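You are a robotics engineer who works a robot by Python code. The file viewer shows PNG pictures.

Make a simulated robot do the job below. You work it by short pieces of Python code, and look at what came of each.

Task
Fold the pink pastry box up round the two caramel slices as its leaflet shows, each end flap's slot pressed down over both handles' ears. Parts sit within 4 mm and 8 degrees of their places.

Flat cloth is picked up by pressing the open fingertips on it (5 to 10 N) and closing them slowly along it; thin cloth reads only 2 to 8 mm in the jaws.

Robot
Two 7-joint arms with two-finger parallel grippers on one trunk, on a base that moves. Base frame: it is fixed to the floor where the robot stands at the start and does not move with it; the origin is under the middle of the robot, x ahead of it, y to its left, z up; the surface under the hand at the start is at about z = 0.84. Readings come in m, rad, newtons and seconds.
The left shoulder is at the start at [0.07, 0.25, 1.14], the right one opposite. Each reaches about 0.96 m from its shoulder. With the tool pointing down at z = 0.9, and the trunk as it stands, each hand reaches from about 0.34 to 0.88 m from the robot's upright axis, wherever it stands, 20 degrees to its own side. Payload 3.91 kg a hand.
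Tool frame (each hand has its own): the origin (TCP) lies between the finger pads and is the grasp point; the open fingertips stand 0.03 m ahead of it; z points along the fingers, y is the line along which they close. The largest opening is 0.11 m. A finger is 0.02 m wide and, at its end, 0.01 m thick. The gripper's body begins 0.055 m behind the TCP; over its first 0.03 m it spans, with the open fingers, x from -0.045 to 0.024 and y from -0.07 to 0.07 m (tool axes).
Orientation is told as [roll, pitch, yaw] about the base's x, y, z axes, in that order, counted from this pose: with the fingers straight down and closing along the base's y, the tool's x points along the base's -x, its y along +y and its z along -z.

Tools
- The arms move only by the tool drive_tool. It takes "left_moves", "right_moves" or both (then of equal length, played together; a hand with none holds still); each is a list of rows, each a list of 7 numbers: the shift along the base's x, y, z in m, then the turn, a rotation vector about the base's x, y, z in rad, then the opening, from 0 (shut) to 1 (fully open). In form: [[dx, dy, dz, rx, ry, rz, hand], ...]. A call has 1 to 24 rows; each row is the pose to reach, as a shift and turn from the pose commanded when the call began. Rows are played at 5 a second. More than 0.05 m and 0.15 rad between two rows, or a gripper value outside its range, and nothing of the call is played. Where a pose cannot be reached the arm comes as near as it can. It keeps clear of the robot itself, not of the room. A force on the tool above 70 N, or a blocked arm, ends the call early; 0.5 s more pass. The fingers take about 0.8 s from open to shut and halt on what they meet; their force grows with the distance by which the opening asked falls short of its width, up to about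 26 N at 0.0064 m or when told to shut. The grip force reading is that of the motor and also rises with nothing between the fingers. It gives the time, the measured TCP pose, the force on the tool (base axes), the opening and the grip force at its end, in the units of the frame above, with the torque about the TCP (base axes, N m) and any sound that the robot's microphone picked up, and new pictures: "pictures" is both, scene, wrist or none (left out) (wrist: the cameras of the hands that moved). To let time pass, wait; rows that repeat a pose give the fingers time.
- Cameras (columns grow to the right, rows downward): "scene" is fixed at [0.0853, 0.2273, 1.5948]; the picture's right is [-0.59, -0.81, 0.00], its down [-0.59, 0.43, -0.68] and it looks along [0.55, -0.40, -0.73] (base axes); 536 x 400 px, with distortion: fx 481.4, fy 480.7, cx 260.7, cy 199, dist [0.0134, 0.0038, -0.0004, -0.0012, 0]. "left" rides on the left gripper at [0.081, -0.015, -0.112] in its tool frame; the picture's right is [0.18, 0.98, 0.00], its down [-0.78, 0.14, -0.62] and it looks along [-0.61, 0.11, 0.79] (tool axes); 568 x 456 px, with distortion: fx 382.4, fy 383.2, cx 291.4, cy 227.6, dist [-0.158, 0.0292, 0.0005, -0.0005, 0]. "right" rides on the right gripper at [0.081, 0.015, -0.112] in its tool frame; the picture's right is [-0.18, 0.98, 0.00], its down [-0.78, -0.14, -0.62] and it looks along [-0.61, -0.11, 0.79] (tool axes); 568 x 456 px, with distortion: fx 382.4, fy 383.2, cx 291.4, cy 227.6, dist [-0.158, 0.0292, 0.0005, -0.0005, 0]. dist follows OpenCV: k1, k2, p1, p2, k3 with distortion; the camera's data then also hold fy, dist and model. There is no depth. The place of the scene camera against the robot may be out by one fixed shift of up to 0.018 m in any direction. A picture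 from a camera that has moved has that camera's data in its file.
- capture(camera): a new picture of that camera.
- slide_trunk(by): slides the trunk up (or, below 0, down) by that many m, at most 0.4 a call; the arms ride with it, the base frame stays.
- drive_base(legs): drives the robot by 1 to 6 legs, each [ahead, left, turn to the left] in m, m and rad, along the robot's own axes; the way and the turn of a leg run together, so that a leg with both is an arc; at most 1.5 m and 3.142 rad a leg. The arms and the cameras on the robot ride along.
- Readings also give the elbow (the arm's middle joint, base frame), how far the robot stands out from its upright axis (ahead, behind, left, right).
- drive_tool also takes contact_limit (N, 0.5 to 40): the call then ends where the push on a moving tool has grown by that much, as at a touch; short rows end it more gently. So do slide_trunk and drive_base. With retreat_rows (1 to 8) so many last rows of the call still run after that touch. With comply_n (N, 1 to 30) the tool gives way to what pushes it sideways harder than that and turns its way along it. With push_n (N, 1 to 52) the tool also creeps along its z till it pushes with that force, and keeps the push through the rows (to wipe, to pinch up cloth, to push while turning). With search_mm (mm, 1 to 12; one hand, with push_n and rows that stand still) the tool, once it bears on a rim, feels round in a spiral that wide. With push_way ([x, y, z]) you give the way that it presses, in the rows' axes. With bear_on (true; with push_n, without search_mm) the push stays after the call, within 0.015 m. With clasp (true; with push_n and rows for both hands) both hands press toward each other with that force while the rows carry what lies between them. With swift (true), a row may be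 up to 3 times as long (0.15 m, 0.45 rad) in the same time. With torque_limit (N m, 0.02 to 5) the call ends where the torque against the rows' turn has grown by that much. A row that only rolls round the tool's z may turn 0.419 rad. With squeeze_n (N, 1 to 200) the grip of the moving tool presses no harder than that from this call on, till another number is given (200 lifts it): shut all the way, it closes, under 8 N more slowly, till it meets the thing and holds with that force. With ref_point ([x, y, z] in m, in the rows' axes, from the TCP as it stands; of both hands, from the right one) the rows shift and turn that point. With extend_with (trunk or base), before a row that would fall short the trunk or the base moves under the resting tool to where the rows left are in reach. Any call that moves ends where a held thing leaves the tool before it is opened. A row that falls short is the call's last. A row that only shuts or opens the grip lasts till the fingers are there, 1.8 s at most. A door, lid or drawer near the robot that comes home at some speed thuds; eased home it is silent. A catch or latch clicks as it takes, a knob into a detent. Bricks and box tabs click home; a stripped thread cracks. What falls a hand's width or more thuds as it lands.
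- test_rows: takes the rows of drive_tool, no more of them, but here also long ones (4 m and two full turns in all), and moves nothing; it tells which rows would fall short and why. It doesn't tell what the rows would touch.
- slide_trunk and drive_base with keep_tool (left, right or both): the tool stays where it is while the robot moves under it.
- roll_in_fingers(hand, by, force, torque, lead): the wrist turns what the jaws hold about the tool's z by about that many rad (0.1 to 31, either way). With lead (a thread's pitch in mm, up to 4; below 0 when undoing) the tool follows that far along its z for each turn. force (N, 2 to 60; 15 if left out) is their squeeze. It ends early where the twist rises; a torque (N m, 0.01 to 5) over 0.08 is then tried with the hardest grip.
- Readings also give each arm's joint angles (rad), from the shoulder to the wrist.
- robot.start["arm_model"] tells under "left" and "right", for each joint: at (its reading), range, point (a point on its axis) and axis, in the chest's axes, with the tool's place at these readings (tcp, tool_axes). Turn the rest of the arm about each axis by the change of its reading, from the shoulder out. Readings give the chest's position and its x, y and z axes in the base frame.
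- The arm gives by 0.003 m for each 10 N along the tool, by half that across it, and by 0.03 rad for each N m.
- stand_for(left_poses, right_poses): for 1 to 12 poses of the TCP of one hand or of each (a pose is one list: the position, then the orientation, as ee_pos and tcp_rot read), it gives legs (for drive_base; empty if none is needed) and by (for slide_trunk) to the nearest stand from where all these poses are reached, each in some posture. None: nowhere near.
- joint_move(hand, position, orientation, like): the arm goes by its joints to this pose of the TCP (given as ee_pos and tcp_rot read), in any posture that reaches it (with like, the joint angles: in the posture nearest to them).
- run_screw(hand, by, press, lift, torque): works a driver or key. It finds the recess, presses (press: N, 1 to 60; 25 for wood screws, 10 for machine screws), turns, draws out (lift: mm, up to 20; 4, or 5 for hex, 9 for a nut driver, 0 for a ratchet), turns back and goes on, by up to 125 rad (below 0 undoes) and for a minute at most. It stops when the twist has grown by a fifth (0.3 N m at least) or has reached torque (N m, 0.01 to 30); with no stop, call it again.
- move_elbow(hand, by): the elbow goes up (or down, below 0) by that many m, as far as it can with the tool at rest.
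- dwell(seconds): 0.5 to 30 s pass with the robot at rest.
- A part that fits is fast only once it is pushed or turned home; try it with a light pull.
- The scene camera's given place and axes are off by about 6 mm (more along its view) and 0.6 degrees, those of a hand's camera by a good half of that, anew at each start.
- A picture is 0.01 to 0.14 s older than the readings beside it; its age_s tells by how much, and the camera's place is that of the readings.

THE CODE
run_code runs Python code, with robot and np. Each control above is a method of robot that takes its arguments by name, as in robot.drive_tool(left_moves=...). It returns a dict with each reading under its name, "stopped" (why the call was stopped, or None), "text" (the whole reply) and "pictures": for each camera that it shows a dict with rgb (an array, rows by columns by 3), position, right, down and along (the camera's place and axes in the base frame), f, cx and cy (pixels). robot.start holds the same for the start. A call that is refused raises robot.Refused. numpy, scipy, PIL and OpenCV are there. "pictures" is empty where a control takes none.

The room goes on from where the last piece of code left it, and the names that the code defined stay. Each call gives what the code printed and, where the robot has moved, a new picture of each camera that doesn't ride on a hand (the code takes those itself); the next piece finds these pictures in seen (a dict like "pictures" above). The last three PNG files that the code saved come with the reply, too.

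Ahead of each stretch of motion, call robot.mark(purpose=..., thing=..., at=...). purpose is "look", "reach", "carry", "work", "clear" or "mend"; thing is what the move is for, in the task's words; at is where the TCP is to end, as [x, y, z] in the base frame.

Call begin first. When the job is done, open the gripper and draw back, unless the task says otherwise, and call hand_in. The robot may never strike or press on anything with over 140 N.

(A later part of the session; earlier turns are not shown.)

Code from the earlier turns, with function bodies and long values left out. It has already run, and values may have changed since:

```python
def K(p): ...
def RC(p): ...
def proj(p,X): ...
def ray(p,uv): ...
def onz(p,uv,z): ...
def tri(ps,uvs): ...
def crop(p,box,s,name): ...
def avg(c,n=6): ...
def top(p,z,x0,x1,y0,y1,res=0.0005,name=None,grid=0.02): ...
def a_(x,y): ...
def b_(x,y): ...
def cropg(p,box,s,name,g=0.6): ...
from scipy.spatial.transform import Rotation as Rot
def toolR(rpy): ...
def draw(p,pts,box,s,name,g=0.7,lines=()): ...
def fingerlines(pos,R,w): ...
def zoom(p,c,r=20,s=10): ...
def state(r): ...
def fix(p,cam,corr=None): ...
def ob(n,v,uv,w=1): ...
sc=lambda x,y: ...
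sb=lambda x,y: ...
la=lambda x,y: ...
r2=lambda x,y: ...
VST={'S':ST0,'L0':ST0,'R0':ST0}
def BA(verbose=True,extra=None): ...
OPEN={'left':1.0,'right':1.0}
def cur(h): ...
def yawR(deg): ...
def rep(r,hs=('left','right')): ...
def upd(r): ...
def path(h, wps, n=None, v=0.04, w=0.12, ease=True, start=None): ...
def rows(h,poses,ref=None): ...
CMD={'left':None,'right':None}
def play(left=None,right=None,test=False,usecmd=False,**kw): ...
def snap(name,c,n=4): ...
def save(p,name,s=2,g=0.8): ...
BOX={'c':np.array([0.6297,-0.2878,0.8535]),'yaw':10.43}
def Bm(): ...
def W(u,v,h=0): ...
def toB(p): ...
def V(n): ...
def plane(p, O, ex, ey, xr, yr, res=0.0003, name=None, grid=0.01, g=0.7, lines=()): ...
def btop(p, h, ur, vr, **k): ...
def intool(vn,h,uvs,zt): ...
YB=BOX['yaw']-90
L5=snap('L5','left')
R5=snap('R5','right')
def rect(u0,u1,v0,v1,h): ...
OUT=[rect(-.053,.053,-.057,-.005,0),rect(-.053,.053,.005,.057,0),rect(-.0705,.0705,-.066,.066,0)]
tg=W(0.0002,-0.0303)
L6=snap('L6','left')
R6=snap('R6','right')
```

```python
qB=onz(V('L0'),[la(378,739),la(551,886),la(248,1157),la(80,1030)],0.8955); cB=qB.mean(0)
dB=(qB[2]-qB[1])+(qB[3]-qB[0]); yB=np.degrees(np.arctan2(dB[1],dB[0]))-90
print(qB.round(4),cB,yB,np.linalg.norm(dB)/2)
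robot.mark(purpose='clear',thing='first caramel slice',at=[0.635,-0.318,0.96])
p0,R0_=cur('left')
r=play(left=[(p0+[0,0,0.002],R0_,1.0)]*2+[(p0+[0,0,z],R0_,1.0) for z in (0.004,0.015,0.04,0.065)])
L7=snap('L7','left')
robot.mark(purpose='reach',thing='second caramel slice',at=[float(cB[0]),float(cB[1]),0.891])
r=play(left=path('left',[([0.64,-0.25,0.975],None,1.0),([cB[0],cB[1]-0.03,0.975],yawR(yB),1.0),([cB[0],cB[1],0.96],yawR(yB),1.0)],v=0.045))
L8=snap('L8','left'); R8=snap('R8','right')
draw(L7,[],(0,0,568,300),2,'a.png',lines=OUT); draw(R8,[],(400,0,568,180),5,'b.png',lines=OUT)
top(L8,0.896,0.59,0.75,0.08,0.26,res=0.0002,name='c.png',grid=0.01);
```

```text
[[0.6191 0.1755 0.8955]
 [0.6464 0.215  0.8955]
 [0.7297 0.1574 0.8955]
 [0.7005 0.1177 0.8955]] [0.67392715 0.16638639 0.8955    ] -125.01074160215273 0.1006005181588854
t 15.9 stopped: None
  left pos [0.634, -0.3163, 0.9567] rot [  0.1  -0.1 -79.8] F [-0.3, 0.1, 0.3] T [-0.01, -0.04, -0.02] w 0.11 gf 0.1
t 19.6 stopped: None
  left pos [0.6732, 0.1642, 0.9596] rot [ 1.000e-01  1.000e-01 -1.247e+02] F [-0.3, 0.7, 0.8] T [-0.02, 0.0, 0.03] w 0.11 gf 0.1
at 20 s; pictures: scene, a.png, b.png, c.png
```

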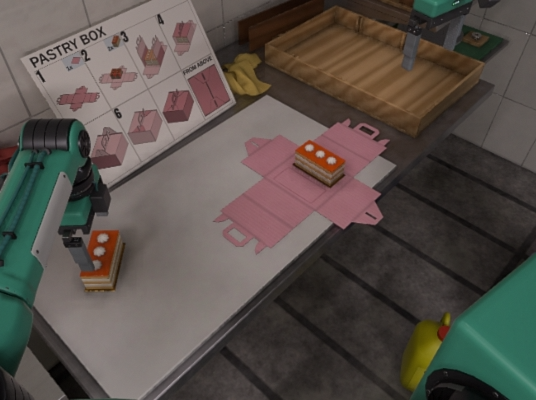

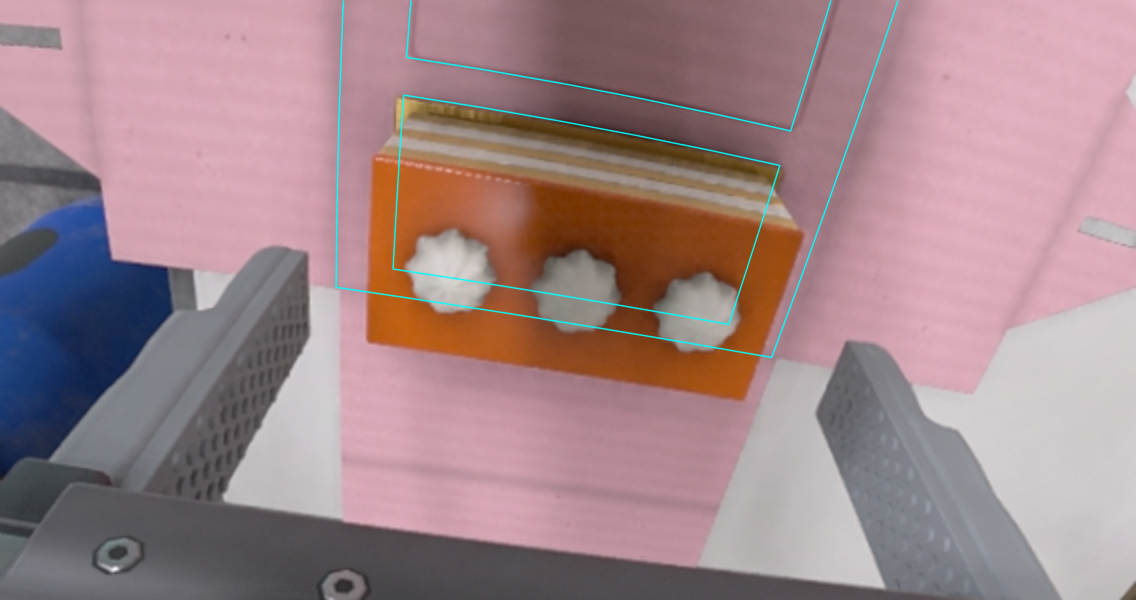

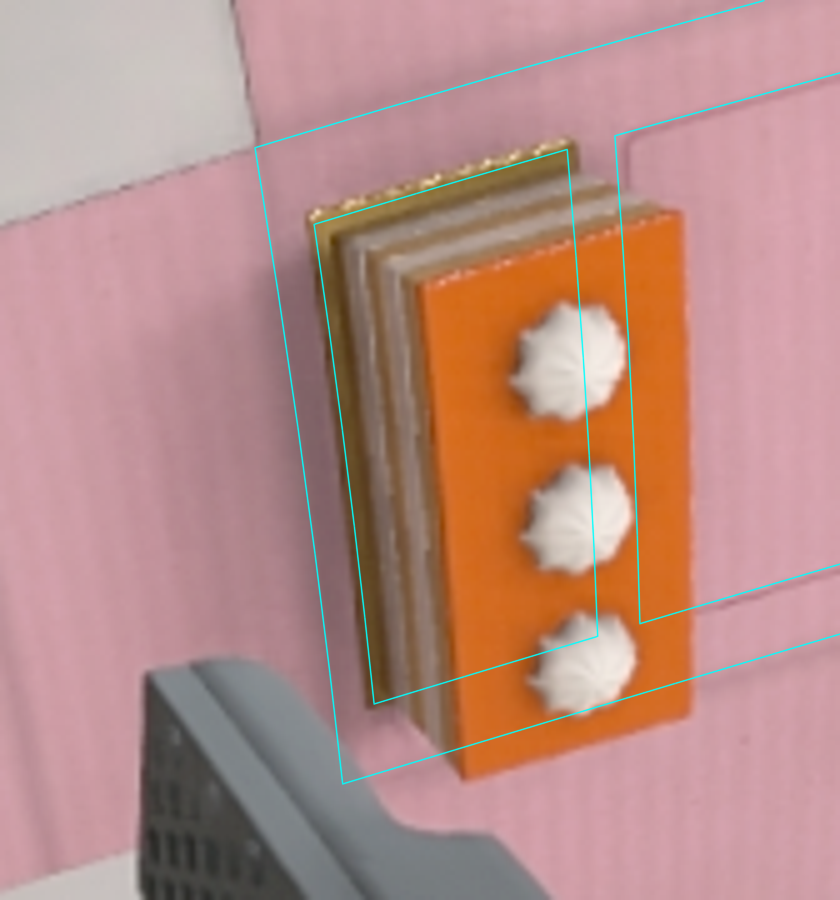

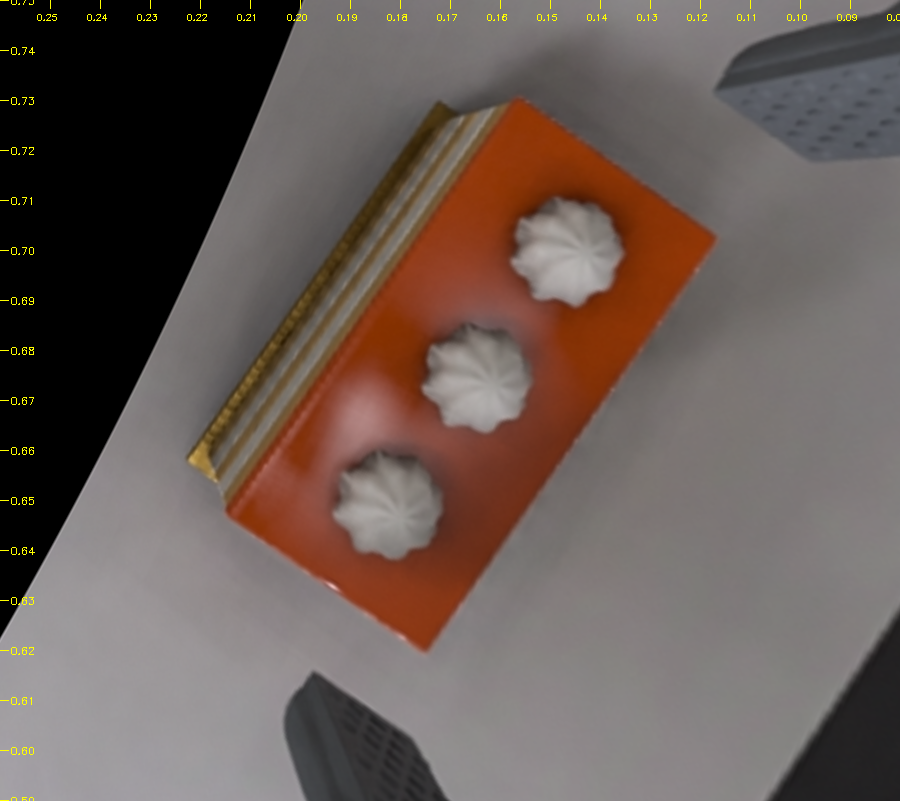

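```python
r=play(left=path('left',[([0.675,0.1662,0.93],yawR(-125.1),1.0),([0.675,0.1662,0.892],None,1.0)],v=0.025))
r=play(left=[(CMD['left'][0],CMD['left'][1],0.8)]*4,usecmd=True,squeeze_n=4)
L9=snap('L9','left'); save(L9,'L9.png')
```

```text
t 20.9 stopped: None
  left pos [0.6763, 0.1665, 0.8917] rot [-2.000e-01 -1.000e-01 -1.252e+02] F [0.1, -0.6, -0.8] T [0.03, 0.01, 0.01] w 0.11 gf 0.0
t 22.7 stopped: None
  left pos [0.6763, 0.1668, 0.8918] rot [  -0.3   -0.2 -125.2] F [-0.2, -0.6, 0.7] T [-0.02, -0.08, 0.0] w 0.1001 gf 5.5
at 23 s; pictures: scene, L9.png
```

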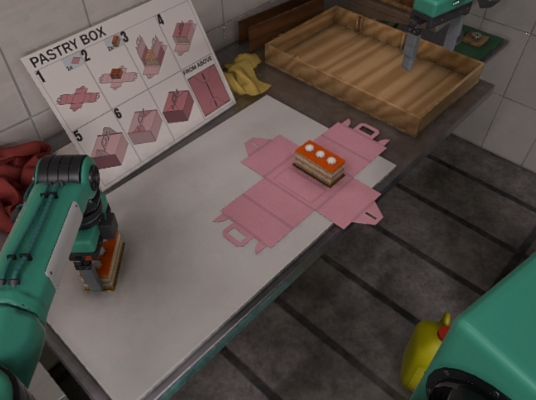

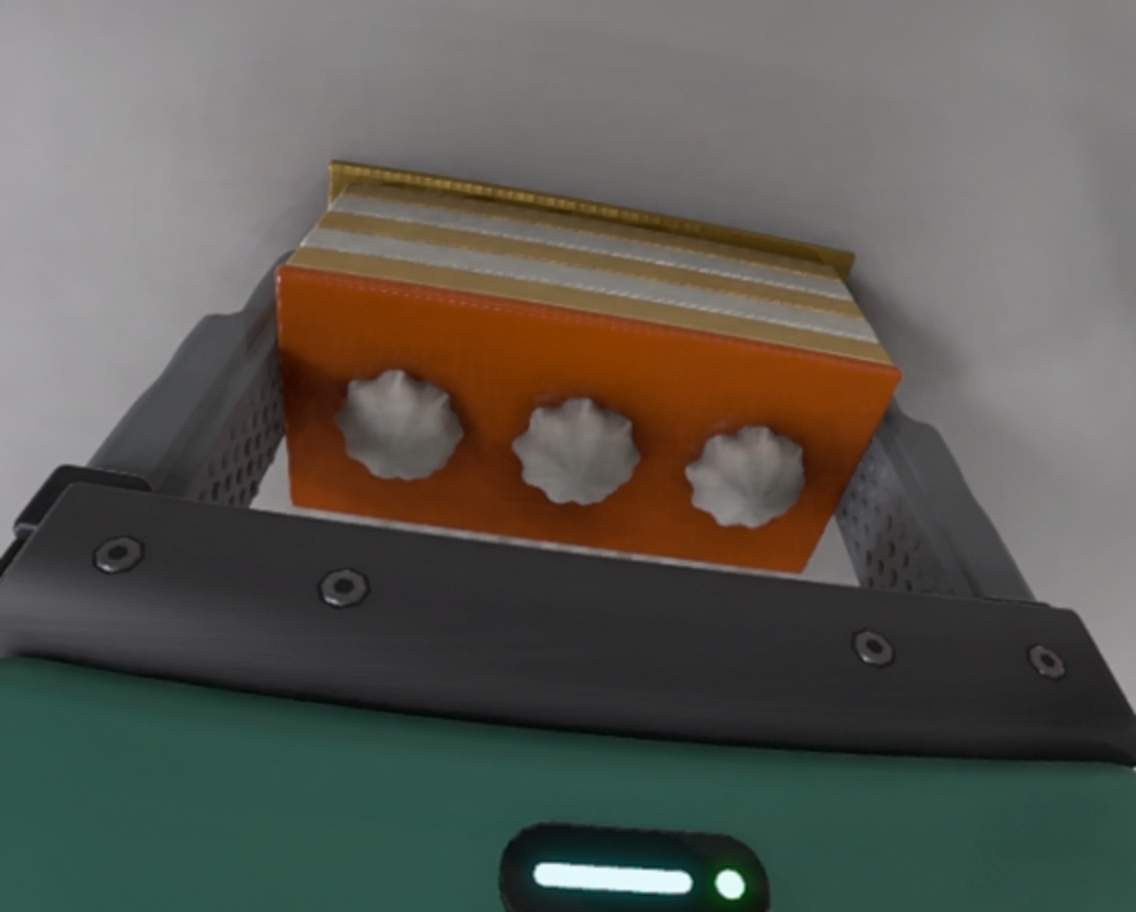

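```python
tg=W(0.0002,0.031)
robot.mark(purpose='carry',thing='second caramel slice',at=[float(tg[0]),float(tg[1]),0.893])
r=play(left=path('left',[([0.675,0.16,0.918],None,0.8),([0.668,0.11,0.935],yawR(-120),0.8),([tg[0],tg[1]+0.05,0.935],yawR(YB),0.8),([tg[0],tg[1]+0.004,0.918],None,0.8),([tg[0],tg[1]+0.001,0.903],None,0.8)],v=0.035))
print(toB(cur('left')[0]))
L10=snap('L10','left'); R10=snap('R10','right')
draw(L10,[],(0,0,568,300),2,'a.png',lines=OUT); draw(R10,[],(400,0,568,180),5,'b.png',lines=OUT);
```

```text
t 26.9 stopped: None
  left pos [0.6249, -0.2555, 0.9032] rot [  0.1   0.1 -79.7] F [-1.3, 0.3, -1.8] T [0.0, -0.02, 0.02] w 0.1001 gf 5.5
[0.00112671 0.03263526 0.0497    ]
at 27 s; pictures: scene, a.png, b.png
```

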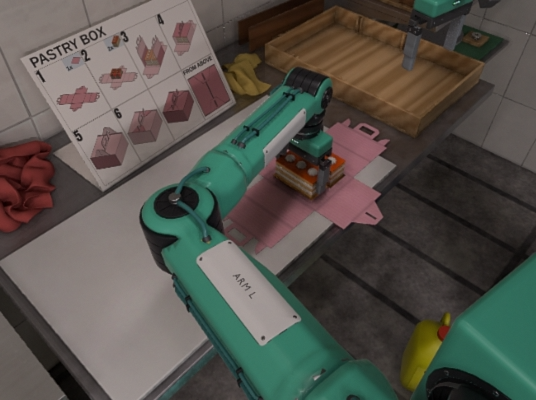

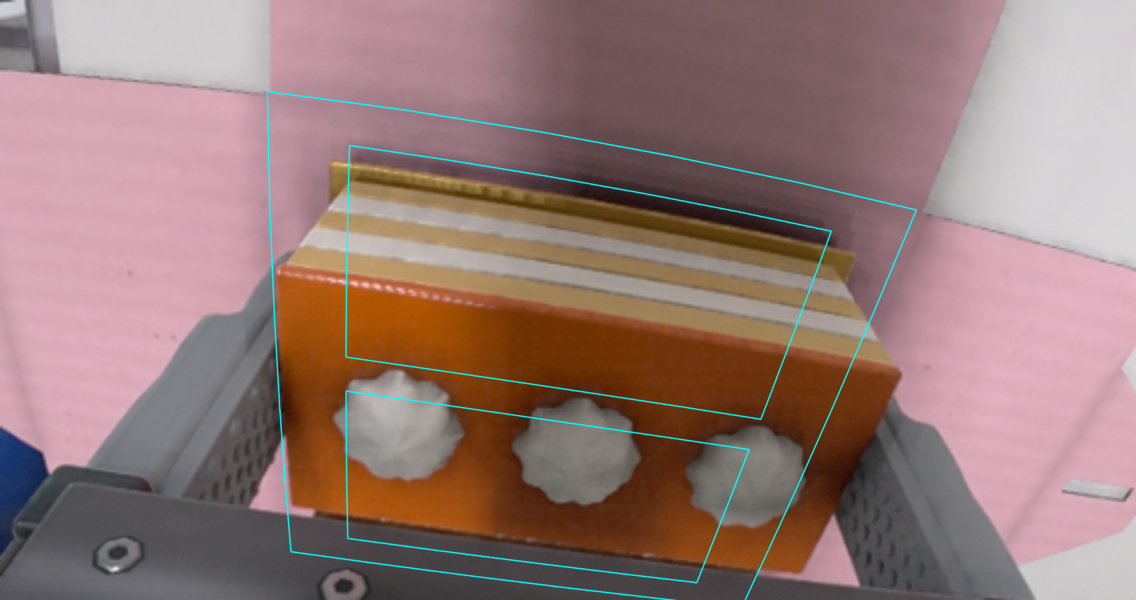

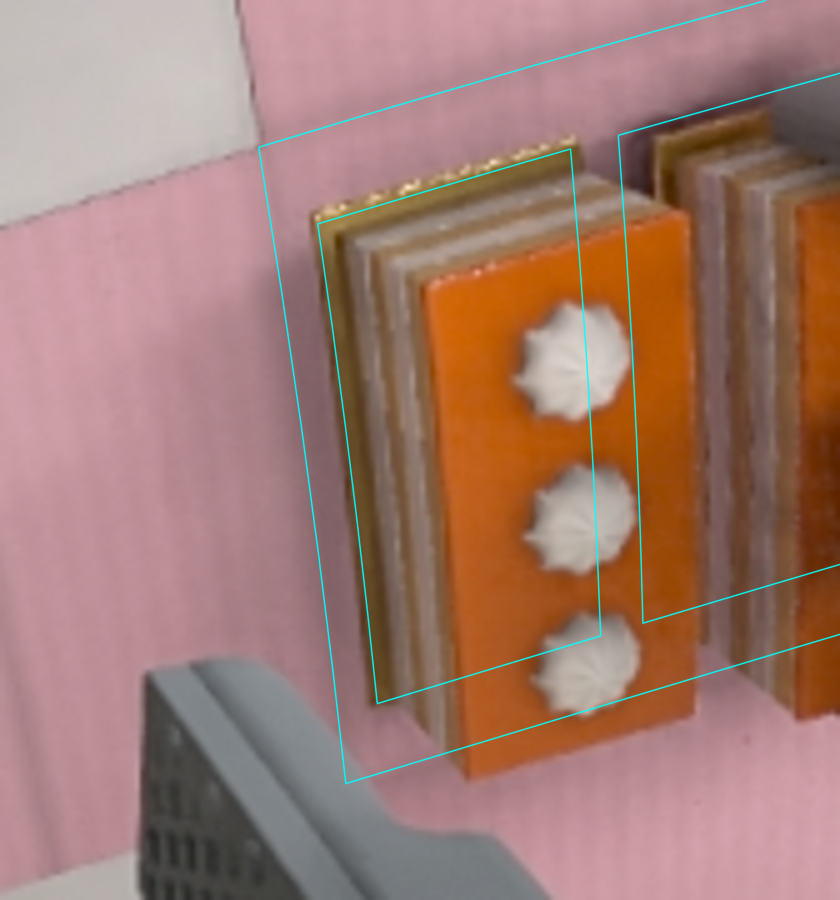

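```python
tg=W(0.001,0.031)
r=play(left=[(np.array([tg[0],tg[1],z]),yawR(YB),0.8) for z in (0.899,0.8955,0.893,0.892,0.892)])
print(toB(cur('left')[0]))
L11=snap('L11','left'); R11=snap('R11','right')
draw(L11,[],(0,0,568,300),2,'a.png',lines=OUT); draw(R11,[],(400,0,568,180),5,'b.png',lines=OUT);
```

```text
t 28.0 stopped: None
  left pos [0.6245, -0.2578, 0.8928] rot [  0.1   0.  -79.7] F [0.5, -0.5, 0.9] T [-0.05, 0.05, 0.0] w 0.1002 gf 5.0
[0.00031694 0.03044568 0.0393    ]
at 28 s; pictures: scene, a.png, b.png
```

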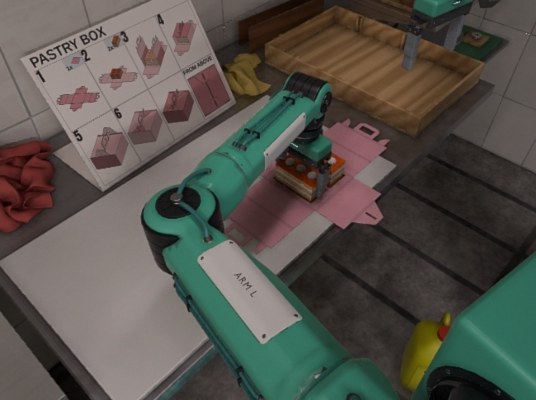

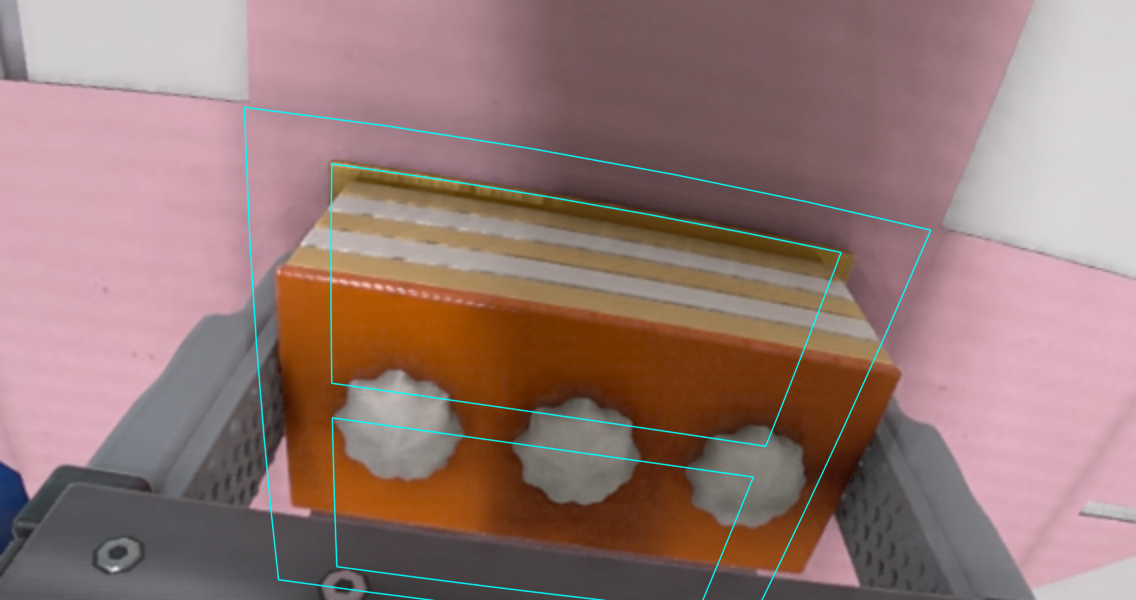

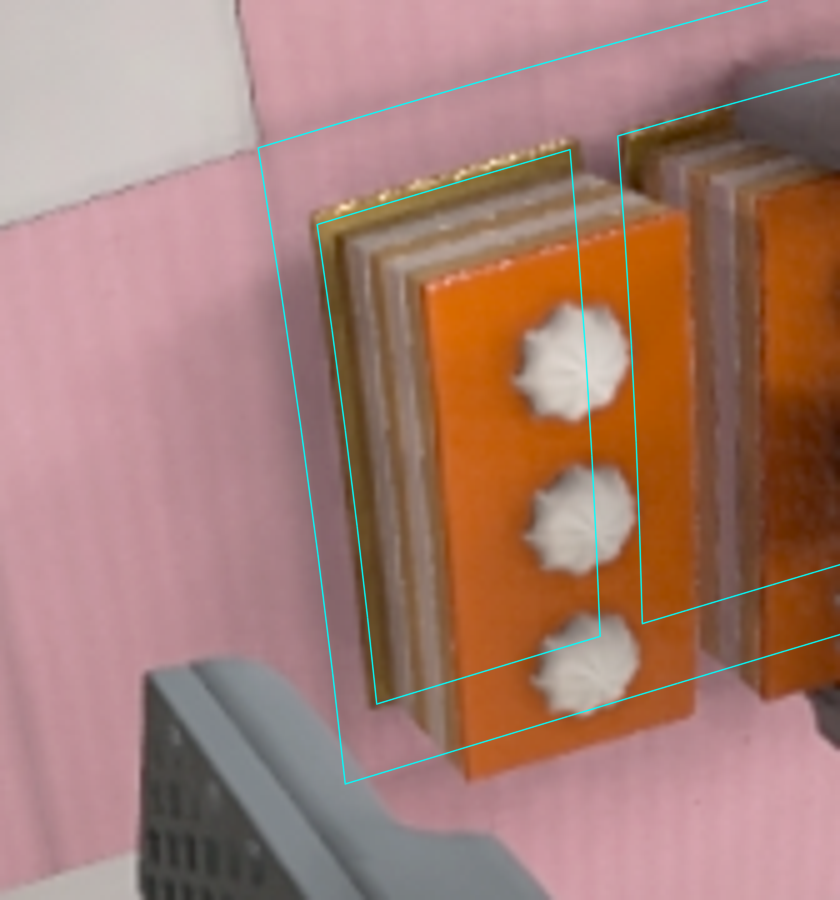

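```python
robot.mark(purpose='clear',thing='second caramel slice',at=[0.624,-0.255,0.955])
p0,R0_=cur('left')
r=play(left=[(p0+[0,0,0.001],R0_,1.0)]*2+[(p0+[0,0,z],R0_,1.0) for z in (0.004,0.015,0.036,0.056)])
L12=snap('L12','left')
tg=W(0,0.224)
robot.mark(purpose='reach',thing='left handle of the box',at=[float(tg[0]),float(tg[1]),0.881])
r=play(left=path('left',[(W(0,0.07,0.10),yawR(YB),1.0),(W(0,0.20,0.07),None,0.62),([tg[0],tg[1],0.893],None,0.59)],v=0.035))
print(toB(cur('left')[0]))
L13=snap('L13','left'); R13=snap('R13','right')
def side_pts(s):
    q=[(-.0705,.066),(-.0705,.1995),(-.061,.1995),(-.061,.2295),(-.051,.223),(-.0455,.214),(-.043,.202),(-.028,.202),(-.028,.232),(-.019,.241)]
    q=q+[(-a,b) for a,b in q[::-1]]
    return [(a,s*b) for a,b in q]
def end_pts(s):
    q=[(.072,-.066),(.1445,-.066),(.1445,-.039),(.184,-.0145)]; q=q+[(a,-b) for a,b in q[::-1]]
    return [(s*a,b) for a,b in q]
def flat(): return [[W(a,b) for a,b in f(s)] for f in(side_pts,end_pts) for s in(1,-1)]
draw(L12,[],(0,0,568,300),2,'a.png',lines=OUT); draw(L13,[],(0,0,568,300),2,'b.png',lines=flat()); draw(R13,[],(260,0,568,220),4,'c.png',lines=flat()+OUT);
```

```text
t 29.7 stopped: None
  left pos [0.6242, -0.256, 0.9489] rot [  0.1   0.  -79.7] F [0.1, 1.0, 0.5] T [-0.01, -0.01, -0.02] w 0.11 gf 0.0
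t 32.7 stopped: None
  left pos [0.5886, -0.0703, 0.8918] rot [ -0.3  -0.1 -79.3] F [0.3, 0.4, 0.7] T [0.02, -0.01, 0.0] w 0.0715 gf 0.0
[-0.00104598  0.22134671  0.0383    ]
at 33 s; pictures: scene, a.png, b.png, c.png
```

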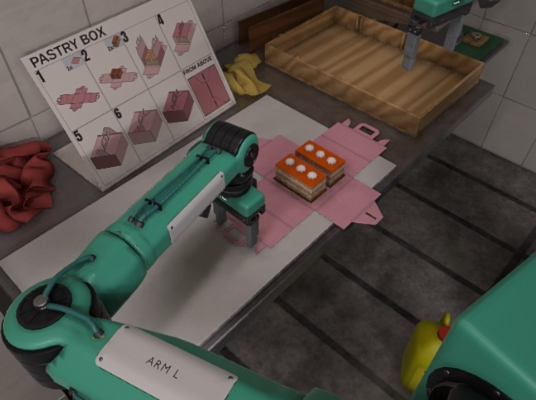

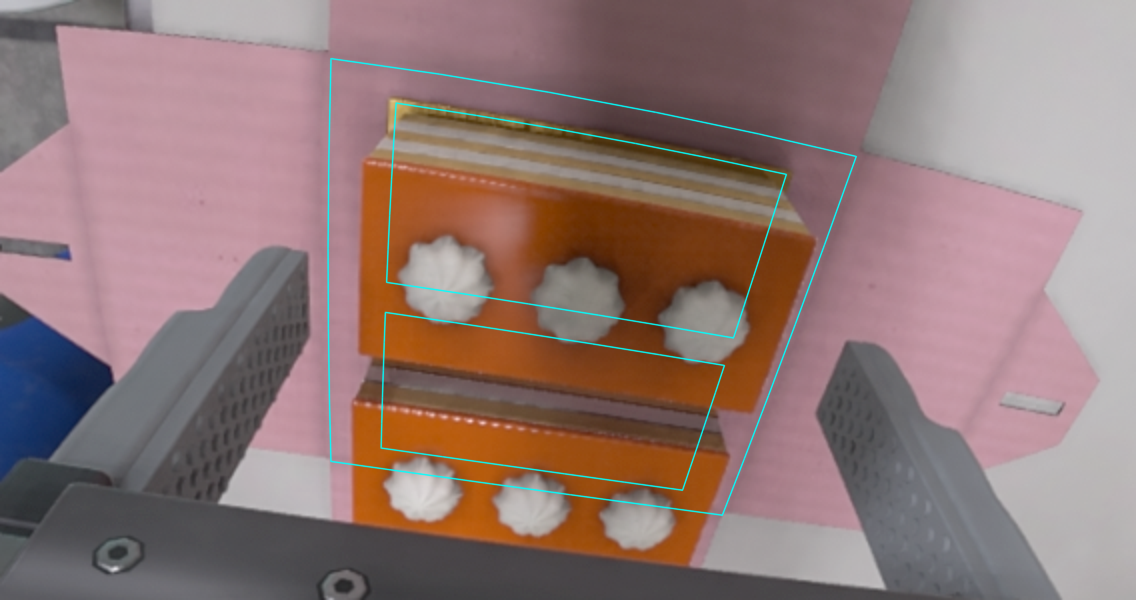

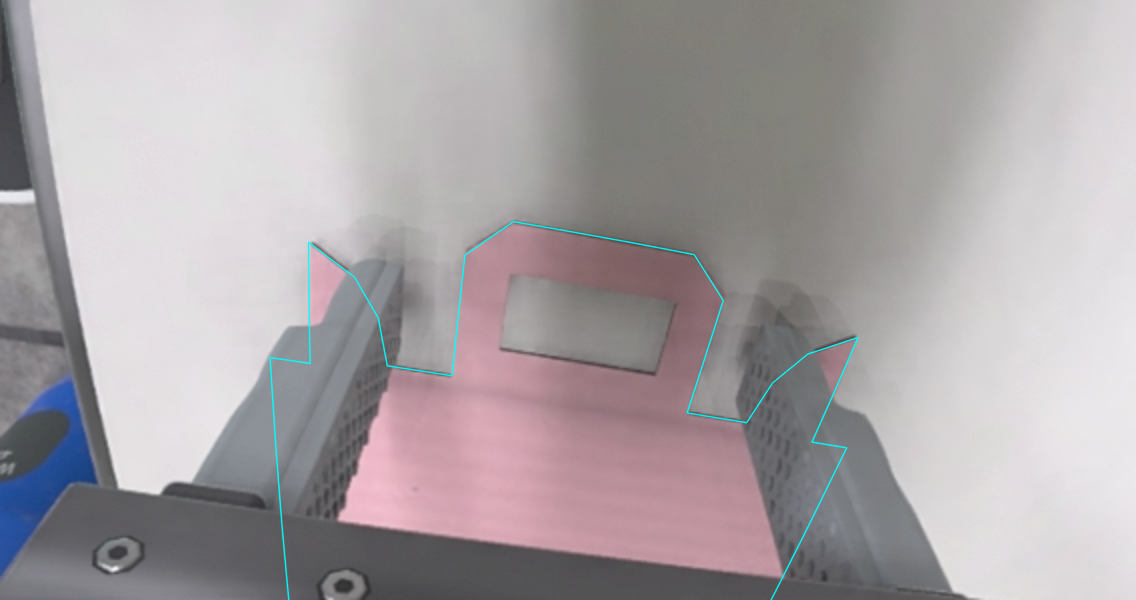

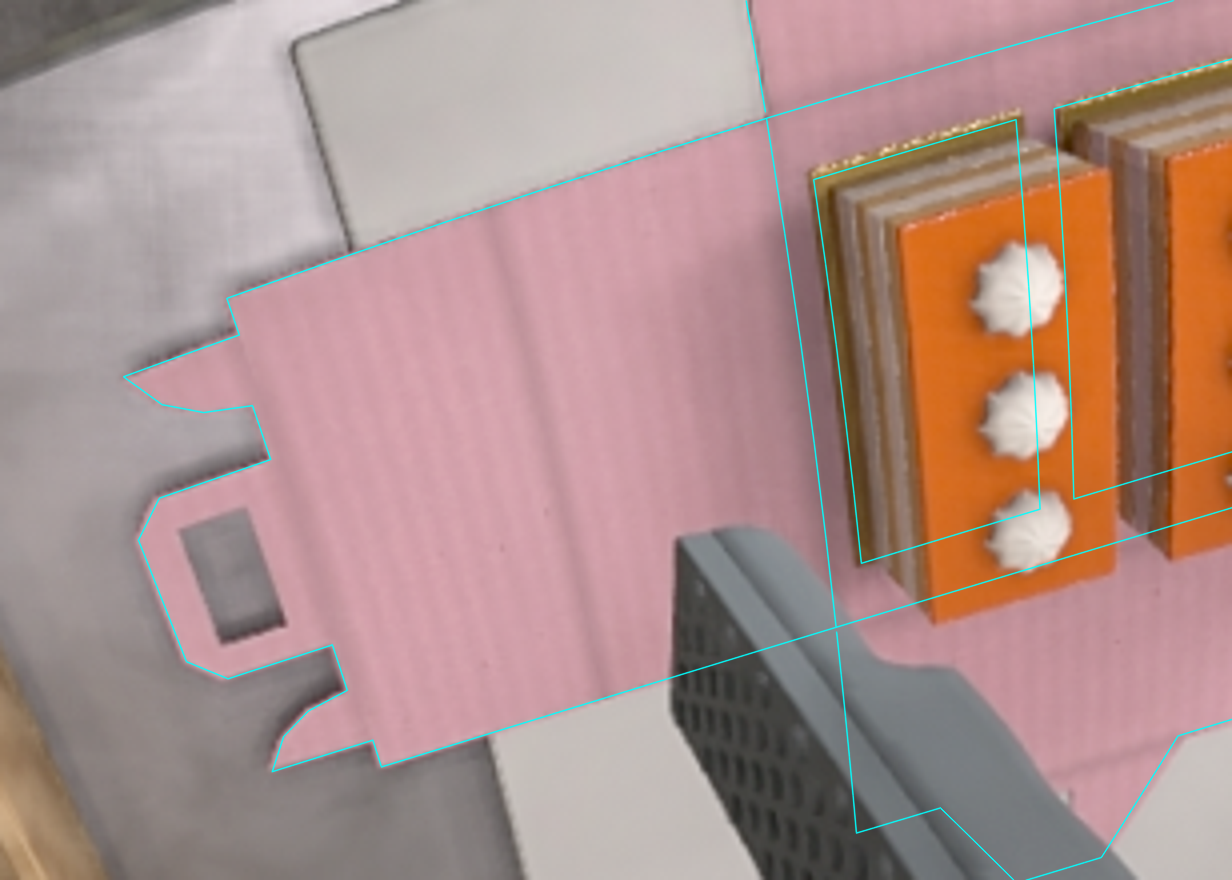

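```python
tg=W(0.0,0.224)
Rv=yawR(YB)
r=play(left=[(np.array([tg[0],tg[1],z]),Rv,0.57) for z in (0.890,0.888,0.8865,0.885,0.884,0.883,0.882,0.881,0.880,0.879,0.878,0.877,0.876)],contact_limit=2.5)
print(toB(cur('left')[0]))
L14=snap('L14','left')
draw(L14,[],(120,70,480,260),4,'b.png',lines=flat());
```

```text
t 35.2 stopped: stopped in row 9 (left hand): the force on the tool changed by as much as was asked; the commanded pose now lies on the row's line, as far along as the tool got
  left pos [0.5903, -0.0664, 0.881] rot [  0.1   0.1 -79.6] F [0.3, 0.0, -0.1] T [0.01, -0.01, 0.01] w 0.0626 gf 0.0
[0.00133197 0.22487451 0.0275    ]
at 35 s; pictures: scene, b.png
```

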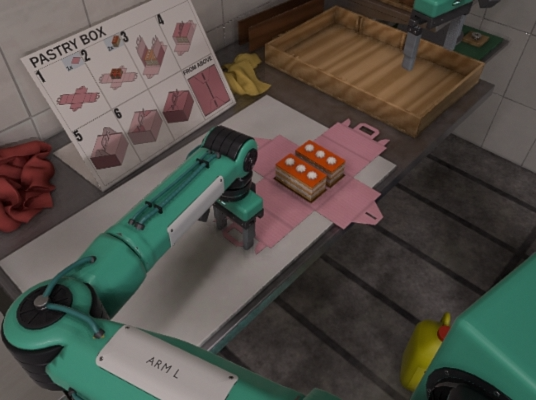

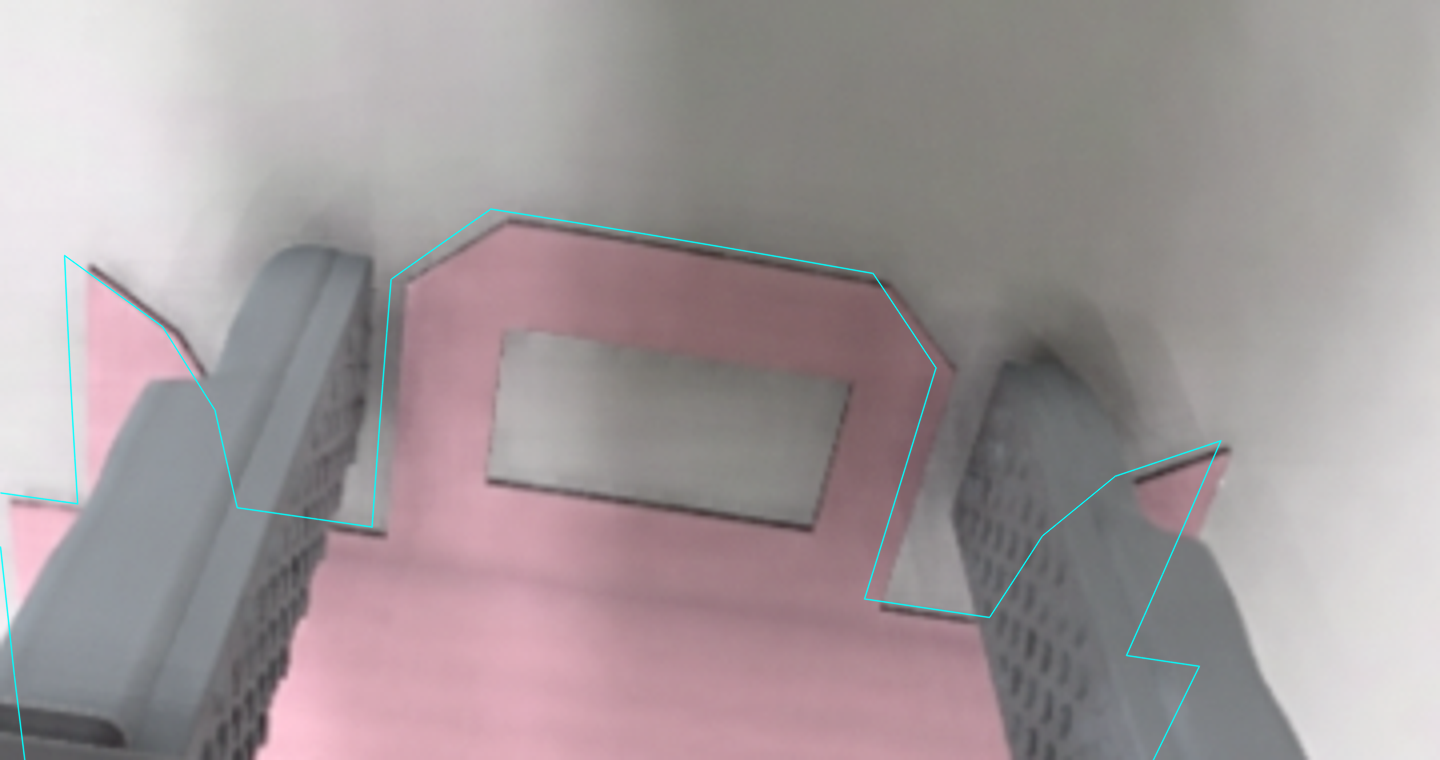

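```python
robot.mark(purpose='work',thing='left side of the box: pinch the handle and fold it up',at=[float(x) for x in W(0,0.15,0.095)])
r=upd(robot.drive_tool(left_moves=[[0,0,0,0,0,0,0.57]]*2+[[0,0,0,0,0,0,0.42]]*5,push_n=3,squeeze_n=5)); OPEN['left']=0.42; rep(r,['left']); print(r['text'][:600])
L15=snap('L15','left')
draw(L15,[],(120,70,480,260),4,'b.png');
```

```text
t 37.2 stopped: None
  left pos [0.5898, -0.0672, 0.8825] rot [  0.1   0.2 -79.7] F [-1.3, 1.3, 3.3] T [0.01, -0.08, 0.04] w 0.0556 gf 5.3
time: 37.2
left_ee_pos: [0.5898, -0.0672, 0.8825]
left_tcp_rot: [0.002, 0.003, -1.391]
left_contact_force: [-1.3, 1.3, 3.3]
left_mean force: [-0.18, 0.58, 3.16]
left_wrist_torque: [0.01, -0.08, 0.04]
left_grip_width: 0.0556
left_finger_force: 5.3
left_joint angles: [1.426, 0.506, -1.552, 1.682, 1.436, -1.534, -0.213]
left_elbow: [0.4288, 0.2683, 1.0926]
right_ee_pos: [0.5677, -0.5183, 1.1205]
right_tcp_rot: [0.001, 0.002, -0.001]
right_contact_force: [0.2, 0.3, -0.1]
right_mean force: [-0.05, 0.02, -0.04]
right_wrist_torque: [0.01, -0.02, 0.0]
right_grip_width: 0.1099
right_finger_force: 0.2
r
at 37 s; pictures: scene, b.png
```

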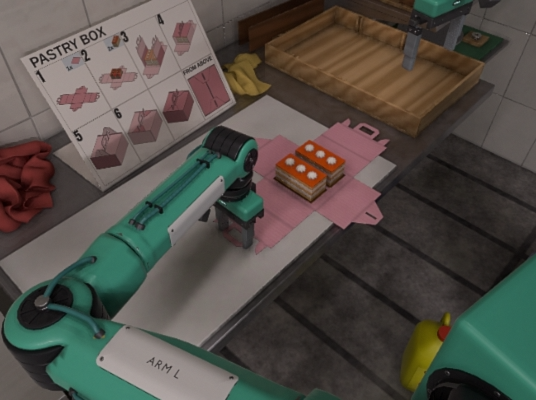

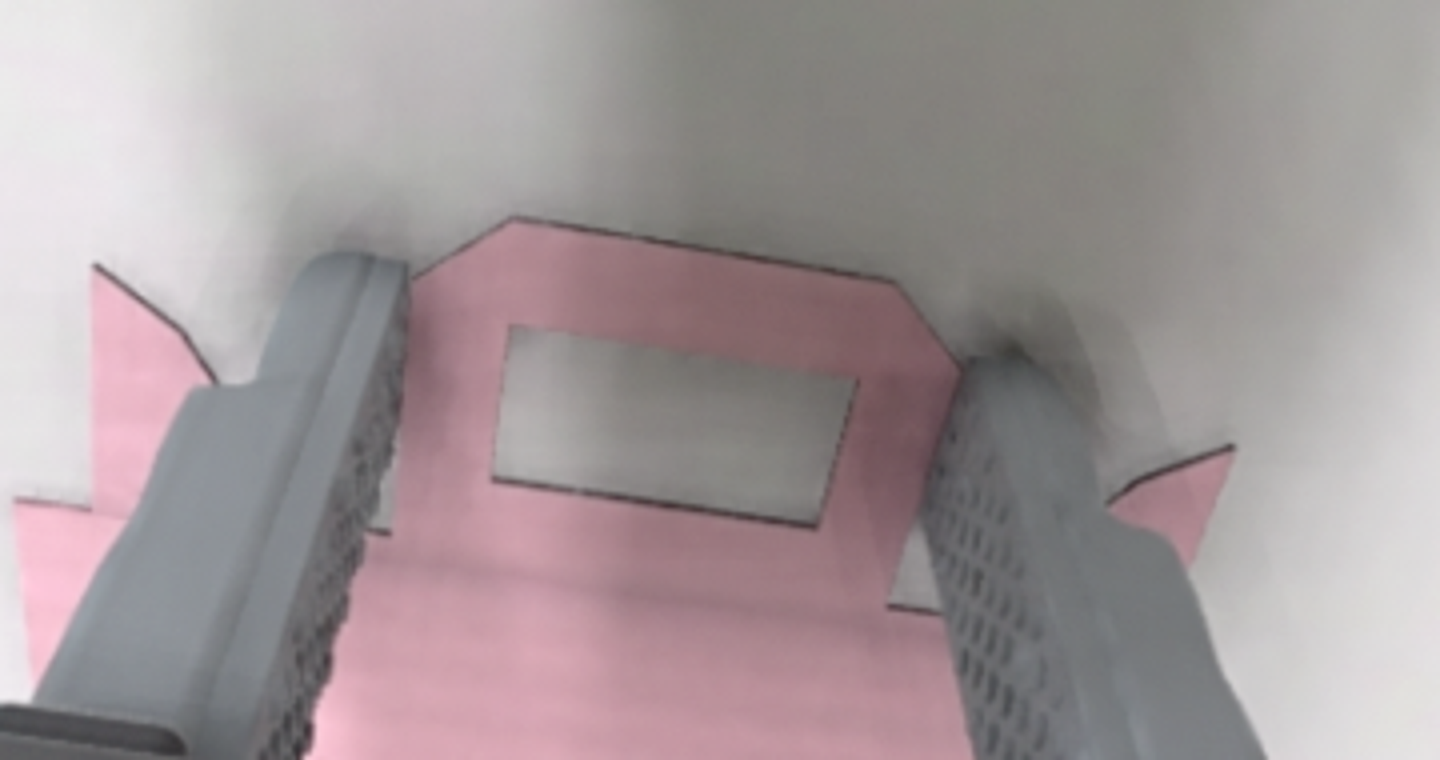

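```python
B_,HW,HL=0.066,0.068,0.0655
def Hpt(t1,t2):
    a,b=np.radians([t1,t1+t2]); return np.array([B_+HW*np.cos(a)+HL*np.cos(b),HW*np.sin(a)+HL*np.sin(b)])
def Ru(deg): return Rot.from_rotvec(Bm()[:,0]*np.radians(deg)).as_matrix()   # about u: +v -> +h
def Rvx(deg): return Rot.from_rotvec(Bm()[:,1]*np.radians(deg)).as_matrix()  # about v
def pinchpose(s,t1,t2,phi,off,u0,Rb):
    a=np.radians(phi); q=Hpt(t1,t2)+np.array([[np.cos(a),-np.sin(a)],[np.sin(a),np.cos(a)]])@off
    return W(u0,s*q[0],q[1]),Ru(s*phi)@Rb
def side3d(s,t1,t2,t3):
    a1,a2,a3=np.radians([t1,t1+t2,t1+t2-t3])
    def f(u,v):
        v=abs(v); q=np.array([B_,0.])
        for L,a,v0 in((HW,a1,B_),(HL,a2,B_+HW),(1,a3,B_+HW+HL)):
            q=q+np.clip(v-v0,0,L)*np.array([np.cos(a),np.sin(a)])
        return W(u,s*q[0],q[1])
    P_=side_pts(1); P_=[P_[0],(-.0705,B_+HW)]+P_[1:-1]+[(.0705,B_+HW),P_[-1]]
    return [[f(*q) for q in P_],[f(-.0705,B_+HW),f(.0705,B_+HW)],[f(-.0705,B_+HW+HL),f(.0705,B_+HW+HL)]]
offL=np.array([0.0245,0.0282]); u0L=0.0006
def pp(s,key,off,u0,Rb,o,n):
    key=np.array(key,float); d=np.r_[0,np.cumsum(np.linalg.norm(np.diff(key,axis=0)*[2,1,1],axis=1))]
    sp=np.ones(n); sp[0]=sp[-1]=0.4; t=np.cumsum(sp)/sp.sum()*d[-1]
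    return [(*pinchpose(s,*[np.interp(x,d,key[:,k]) for k in range(3)],off,u0,Rb),o) for x in t]
ps=pp(1,[(0,0,0),(2,20,0),(15,35,0),(55,35,0),(90,45,35)],offL,u0L,yawR(YB),0.42,22)
play(left=ps,test=True)
ps=pp(1,[(0,0,0),(2,20,0),(15,35,0)],offL,u0L,yawR(YB),0.42,8)
r=play(left=ps)
L16=snap('L16','left'); R16=snap('R16','right'); S16=snap('S16','scene')
draw(L16,[],(0,0,568,300),2,'a.png',lines=side3d(1,15,35,50)); draw(S16,[],(190,100,410,280),5,'b.png',lines=side3d(1,15,35,50)+flat());
```

```text
every row is in reach
t 39.7 stopped: None
  left pos [0.5946, -0.0921, 0.9479] rot [  0.    0.2 -79.7] F [-0.2, -1.0, -0.2] T [0.02, 0.01, 0.03] w 0.0556 gf 6.2
at 40 s; pictures: scene, a.png, b.png
```

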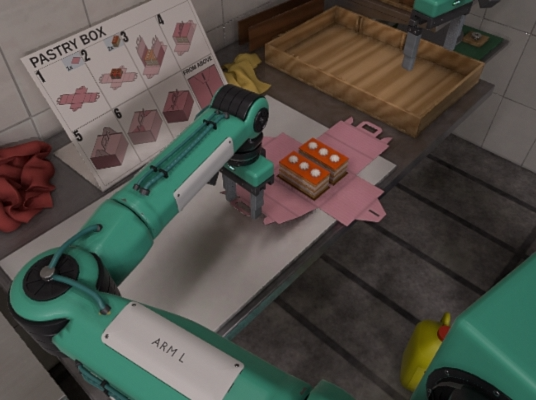

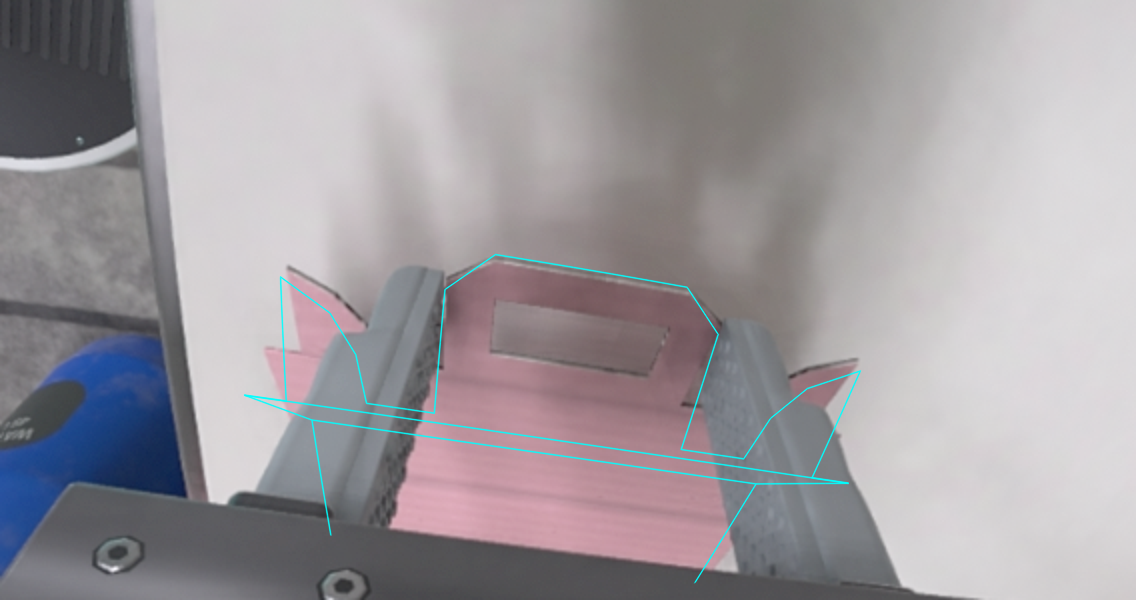

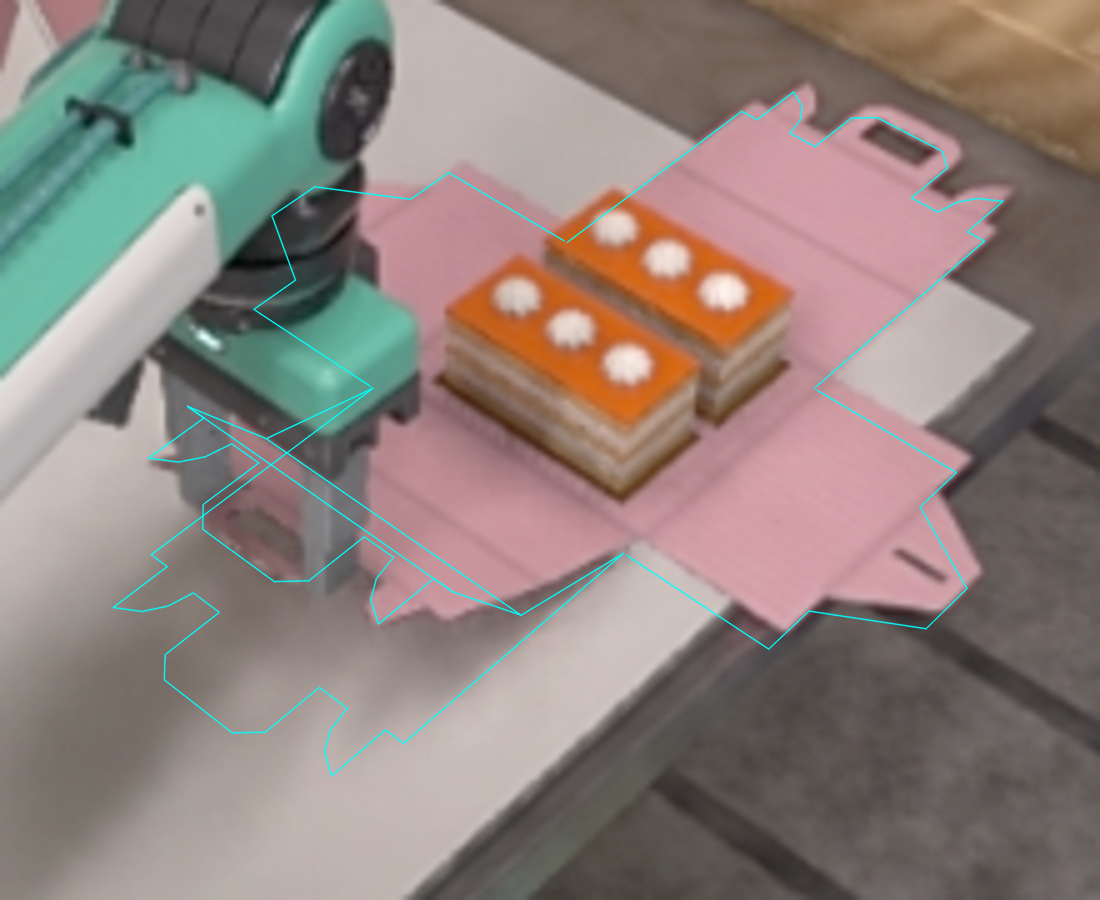

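```python
draw(R16,[],(260,0,568,220),4,'c.png',lines=flat()); draw(S16,[],(205,150,335,240),9,'b.png'); draw(L16,[],(120,100,460,300),4,'a.png');
```

```text
at 40 s; pictures: c.png, b.png, a.png
```

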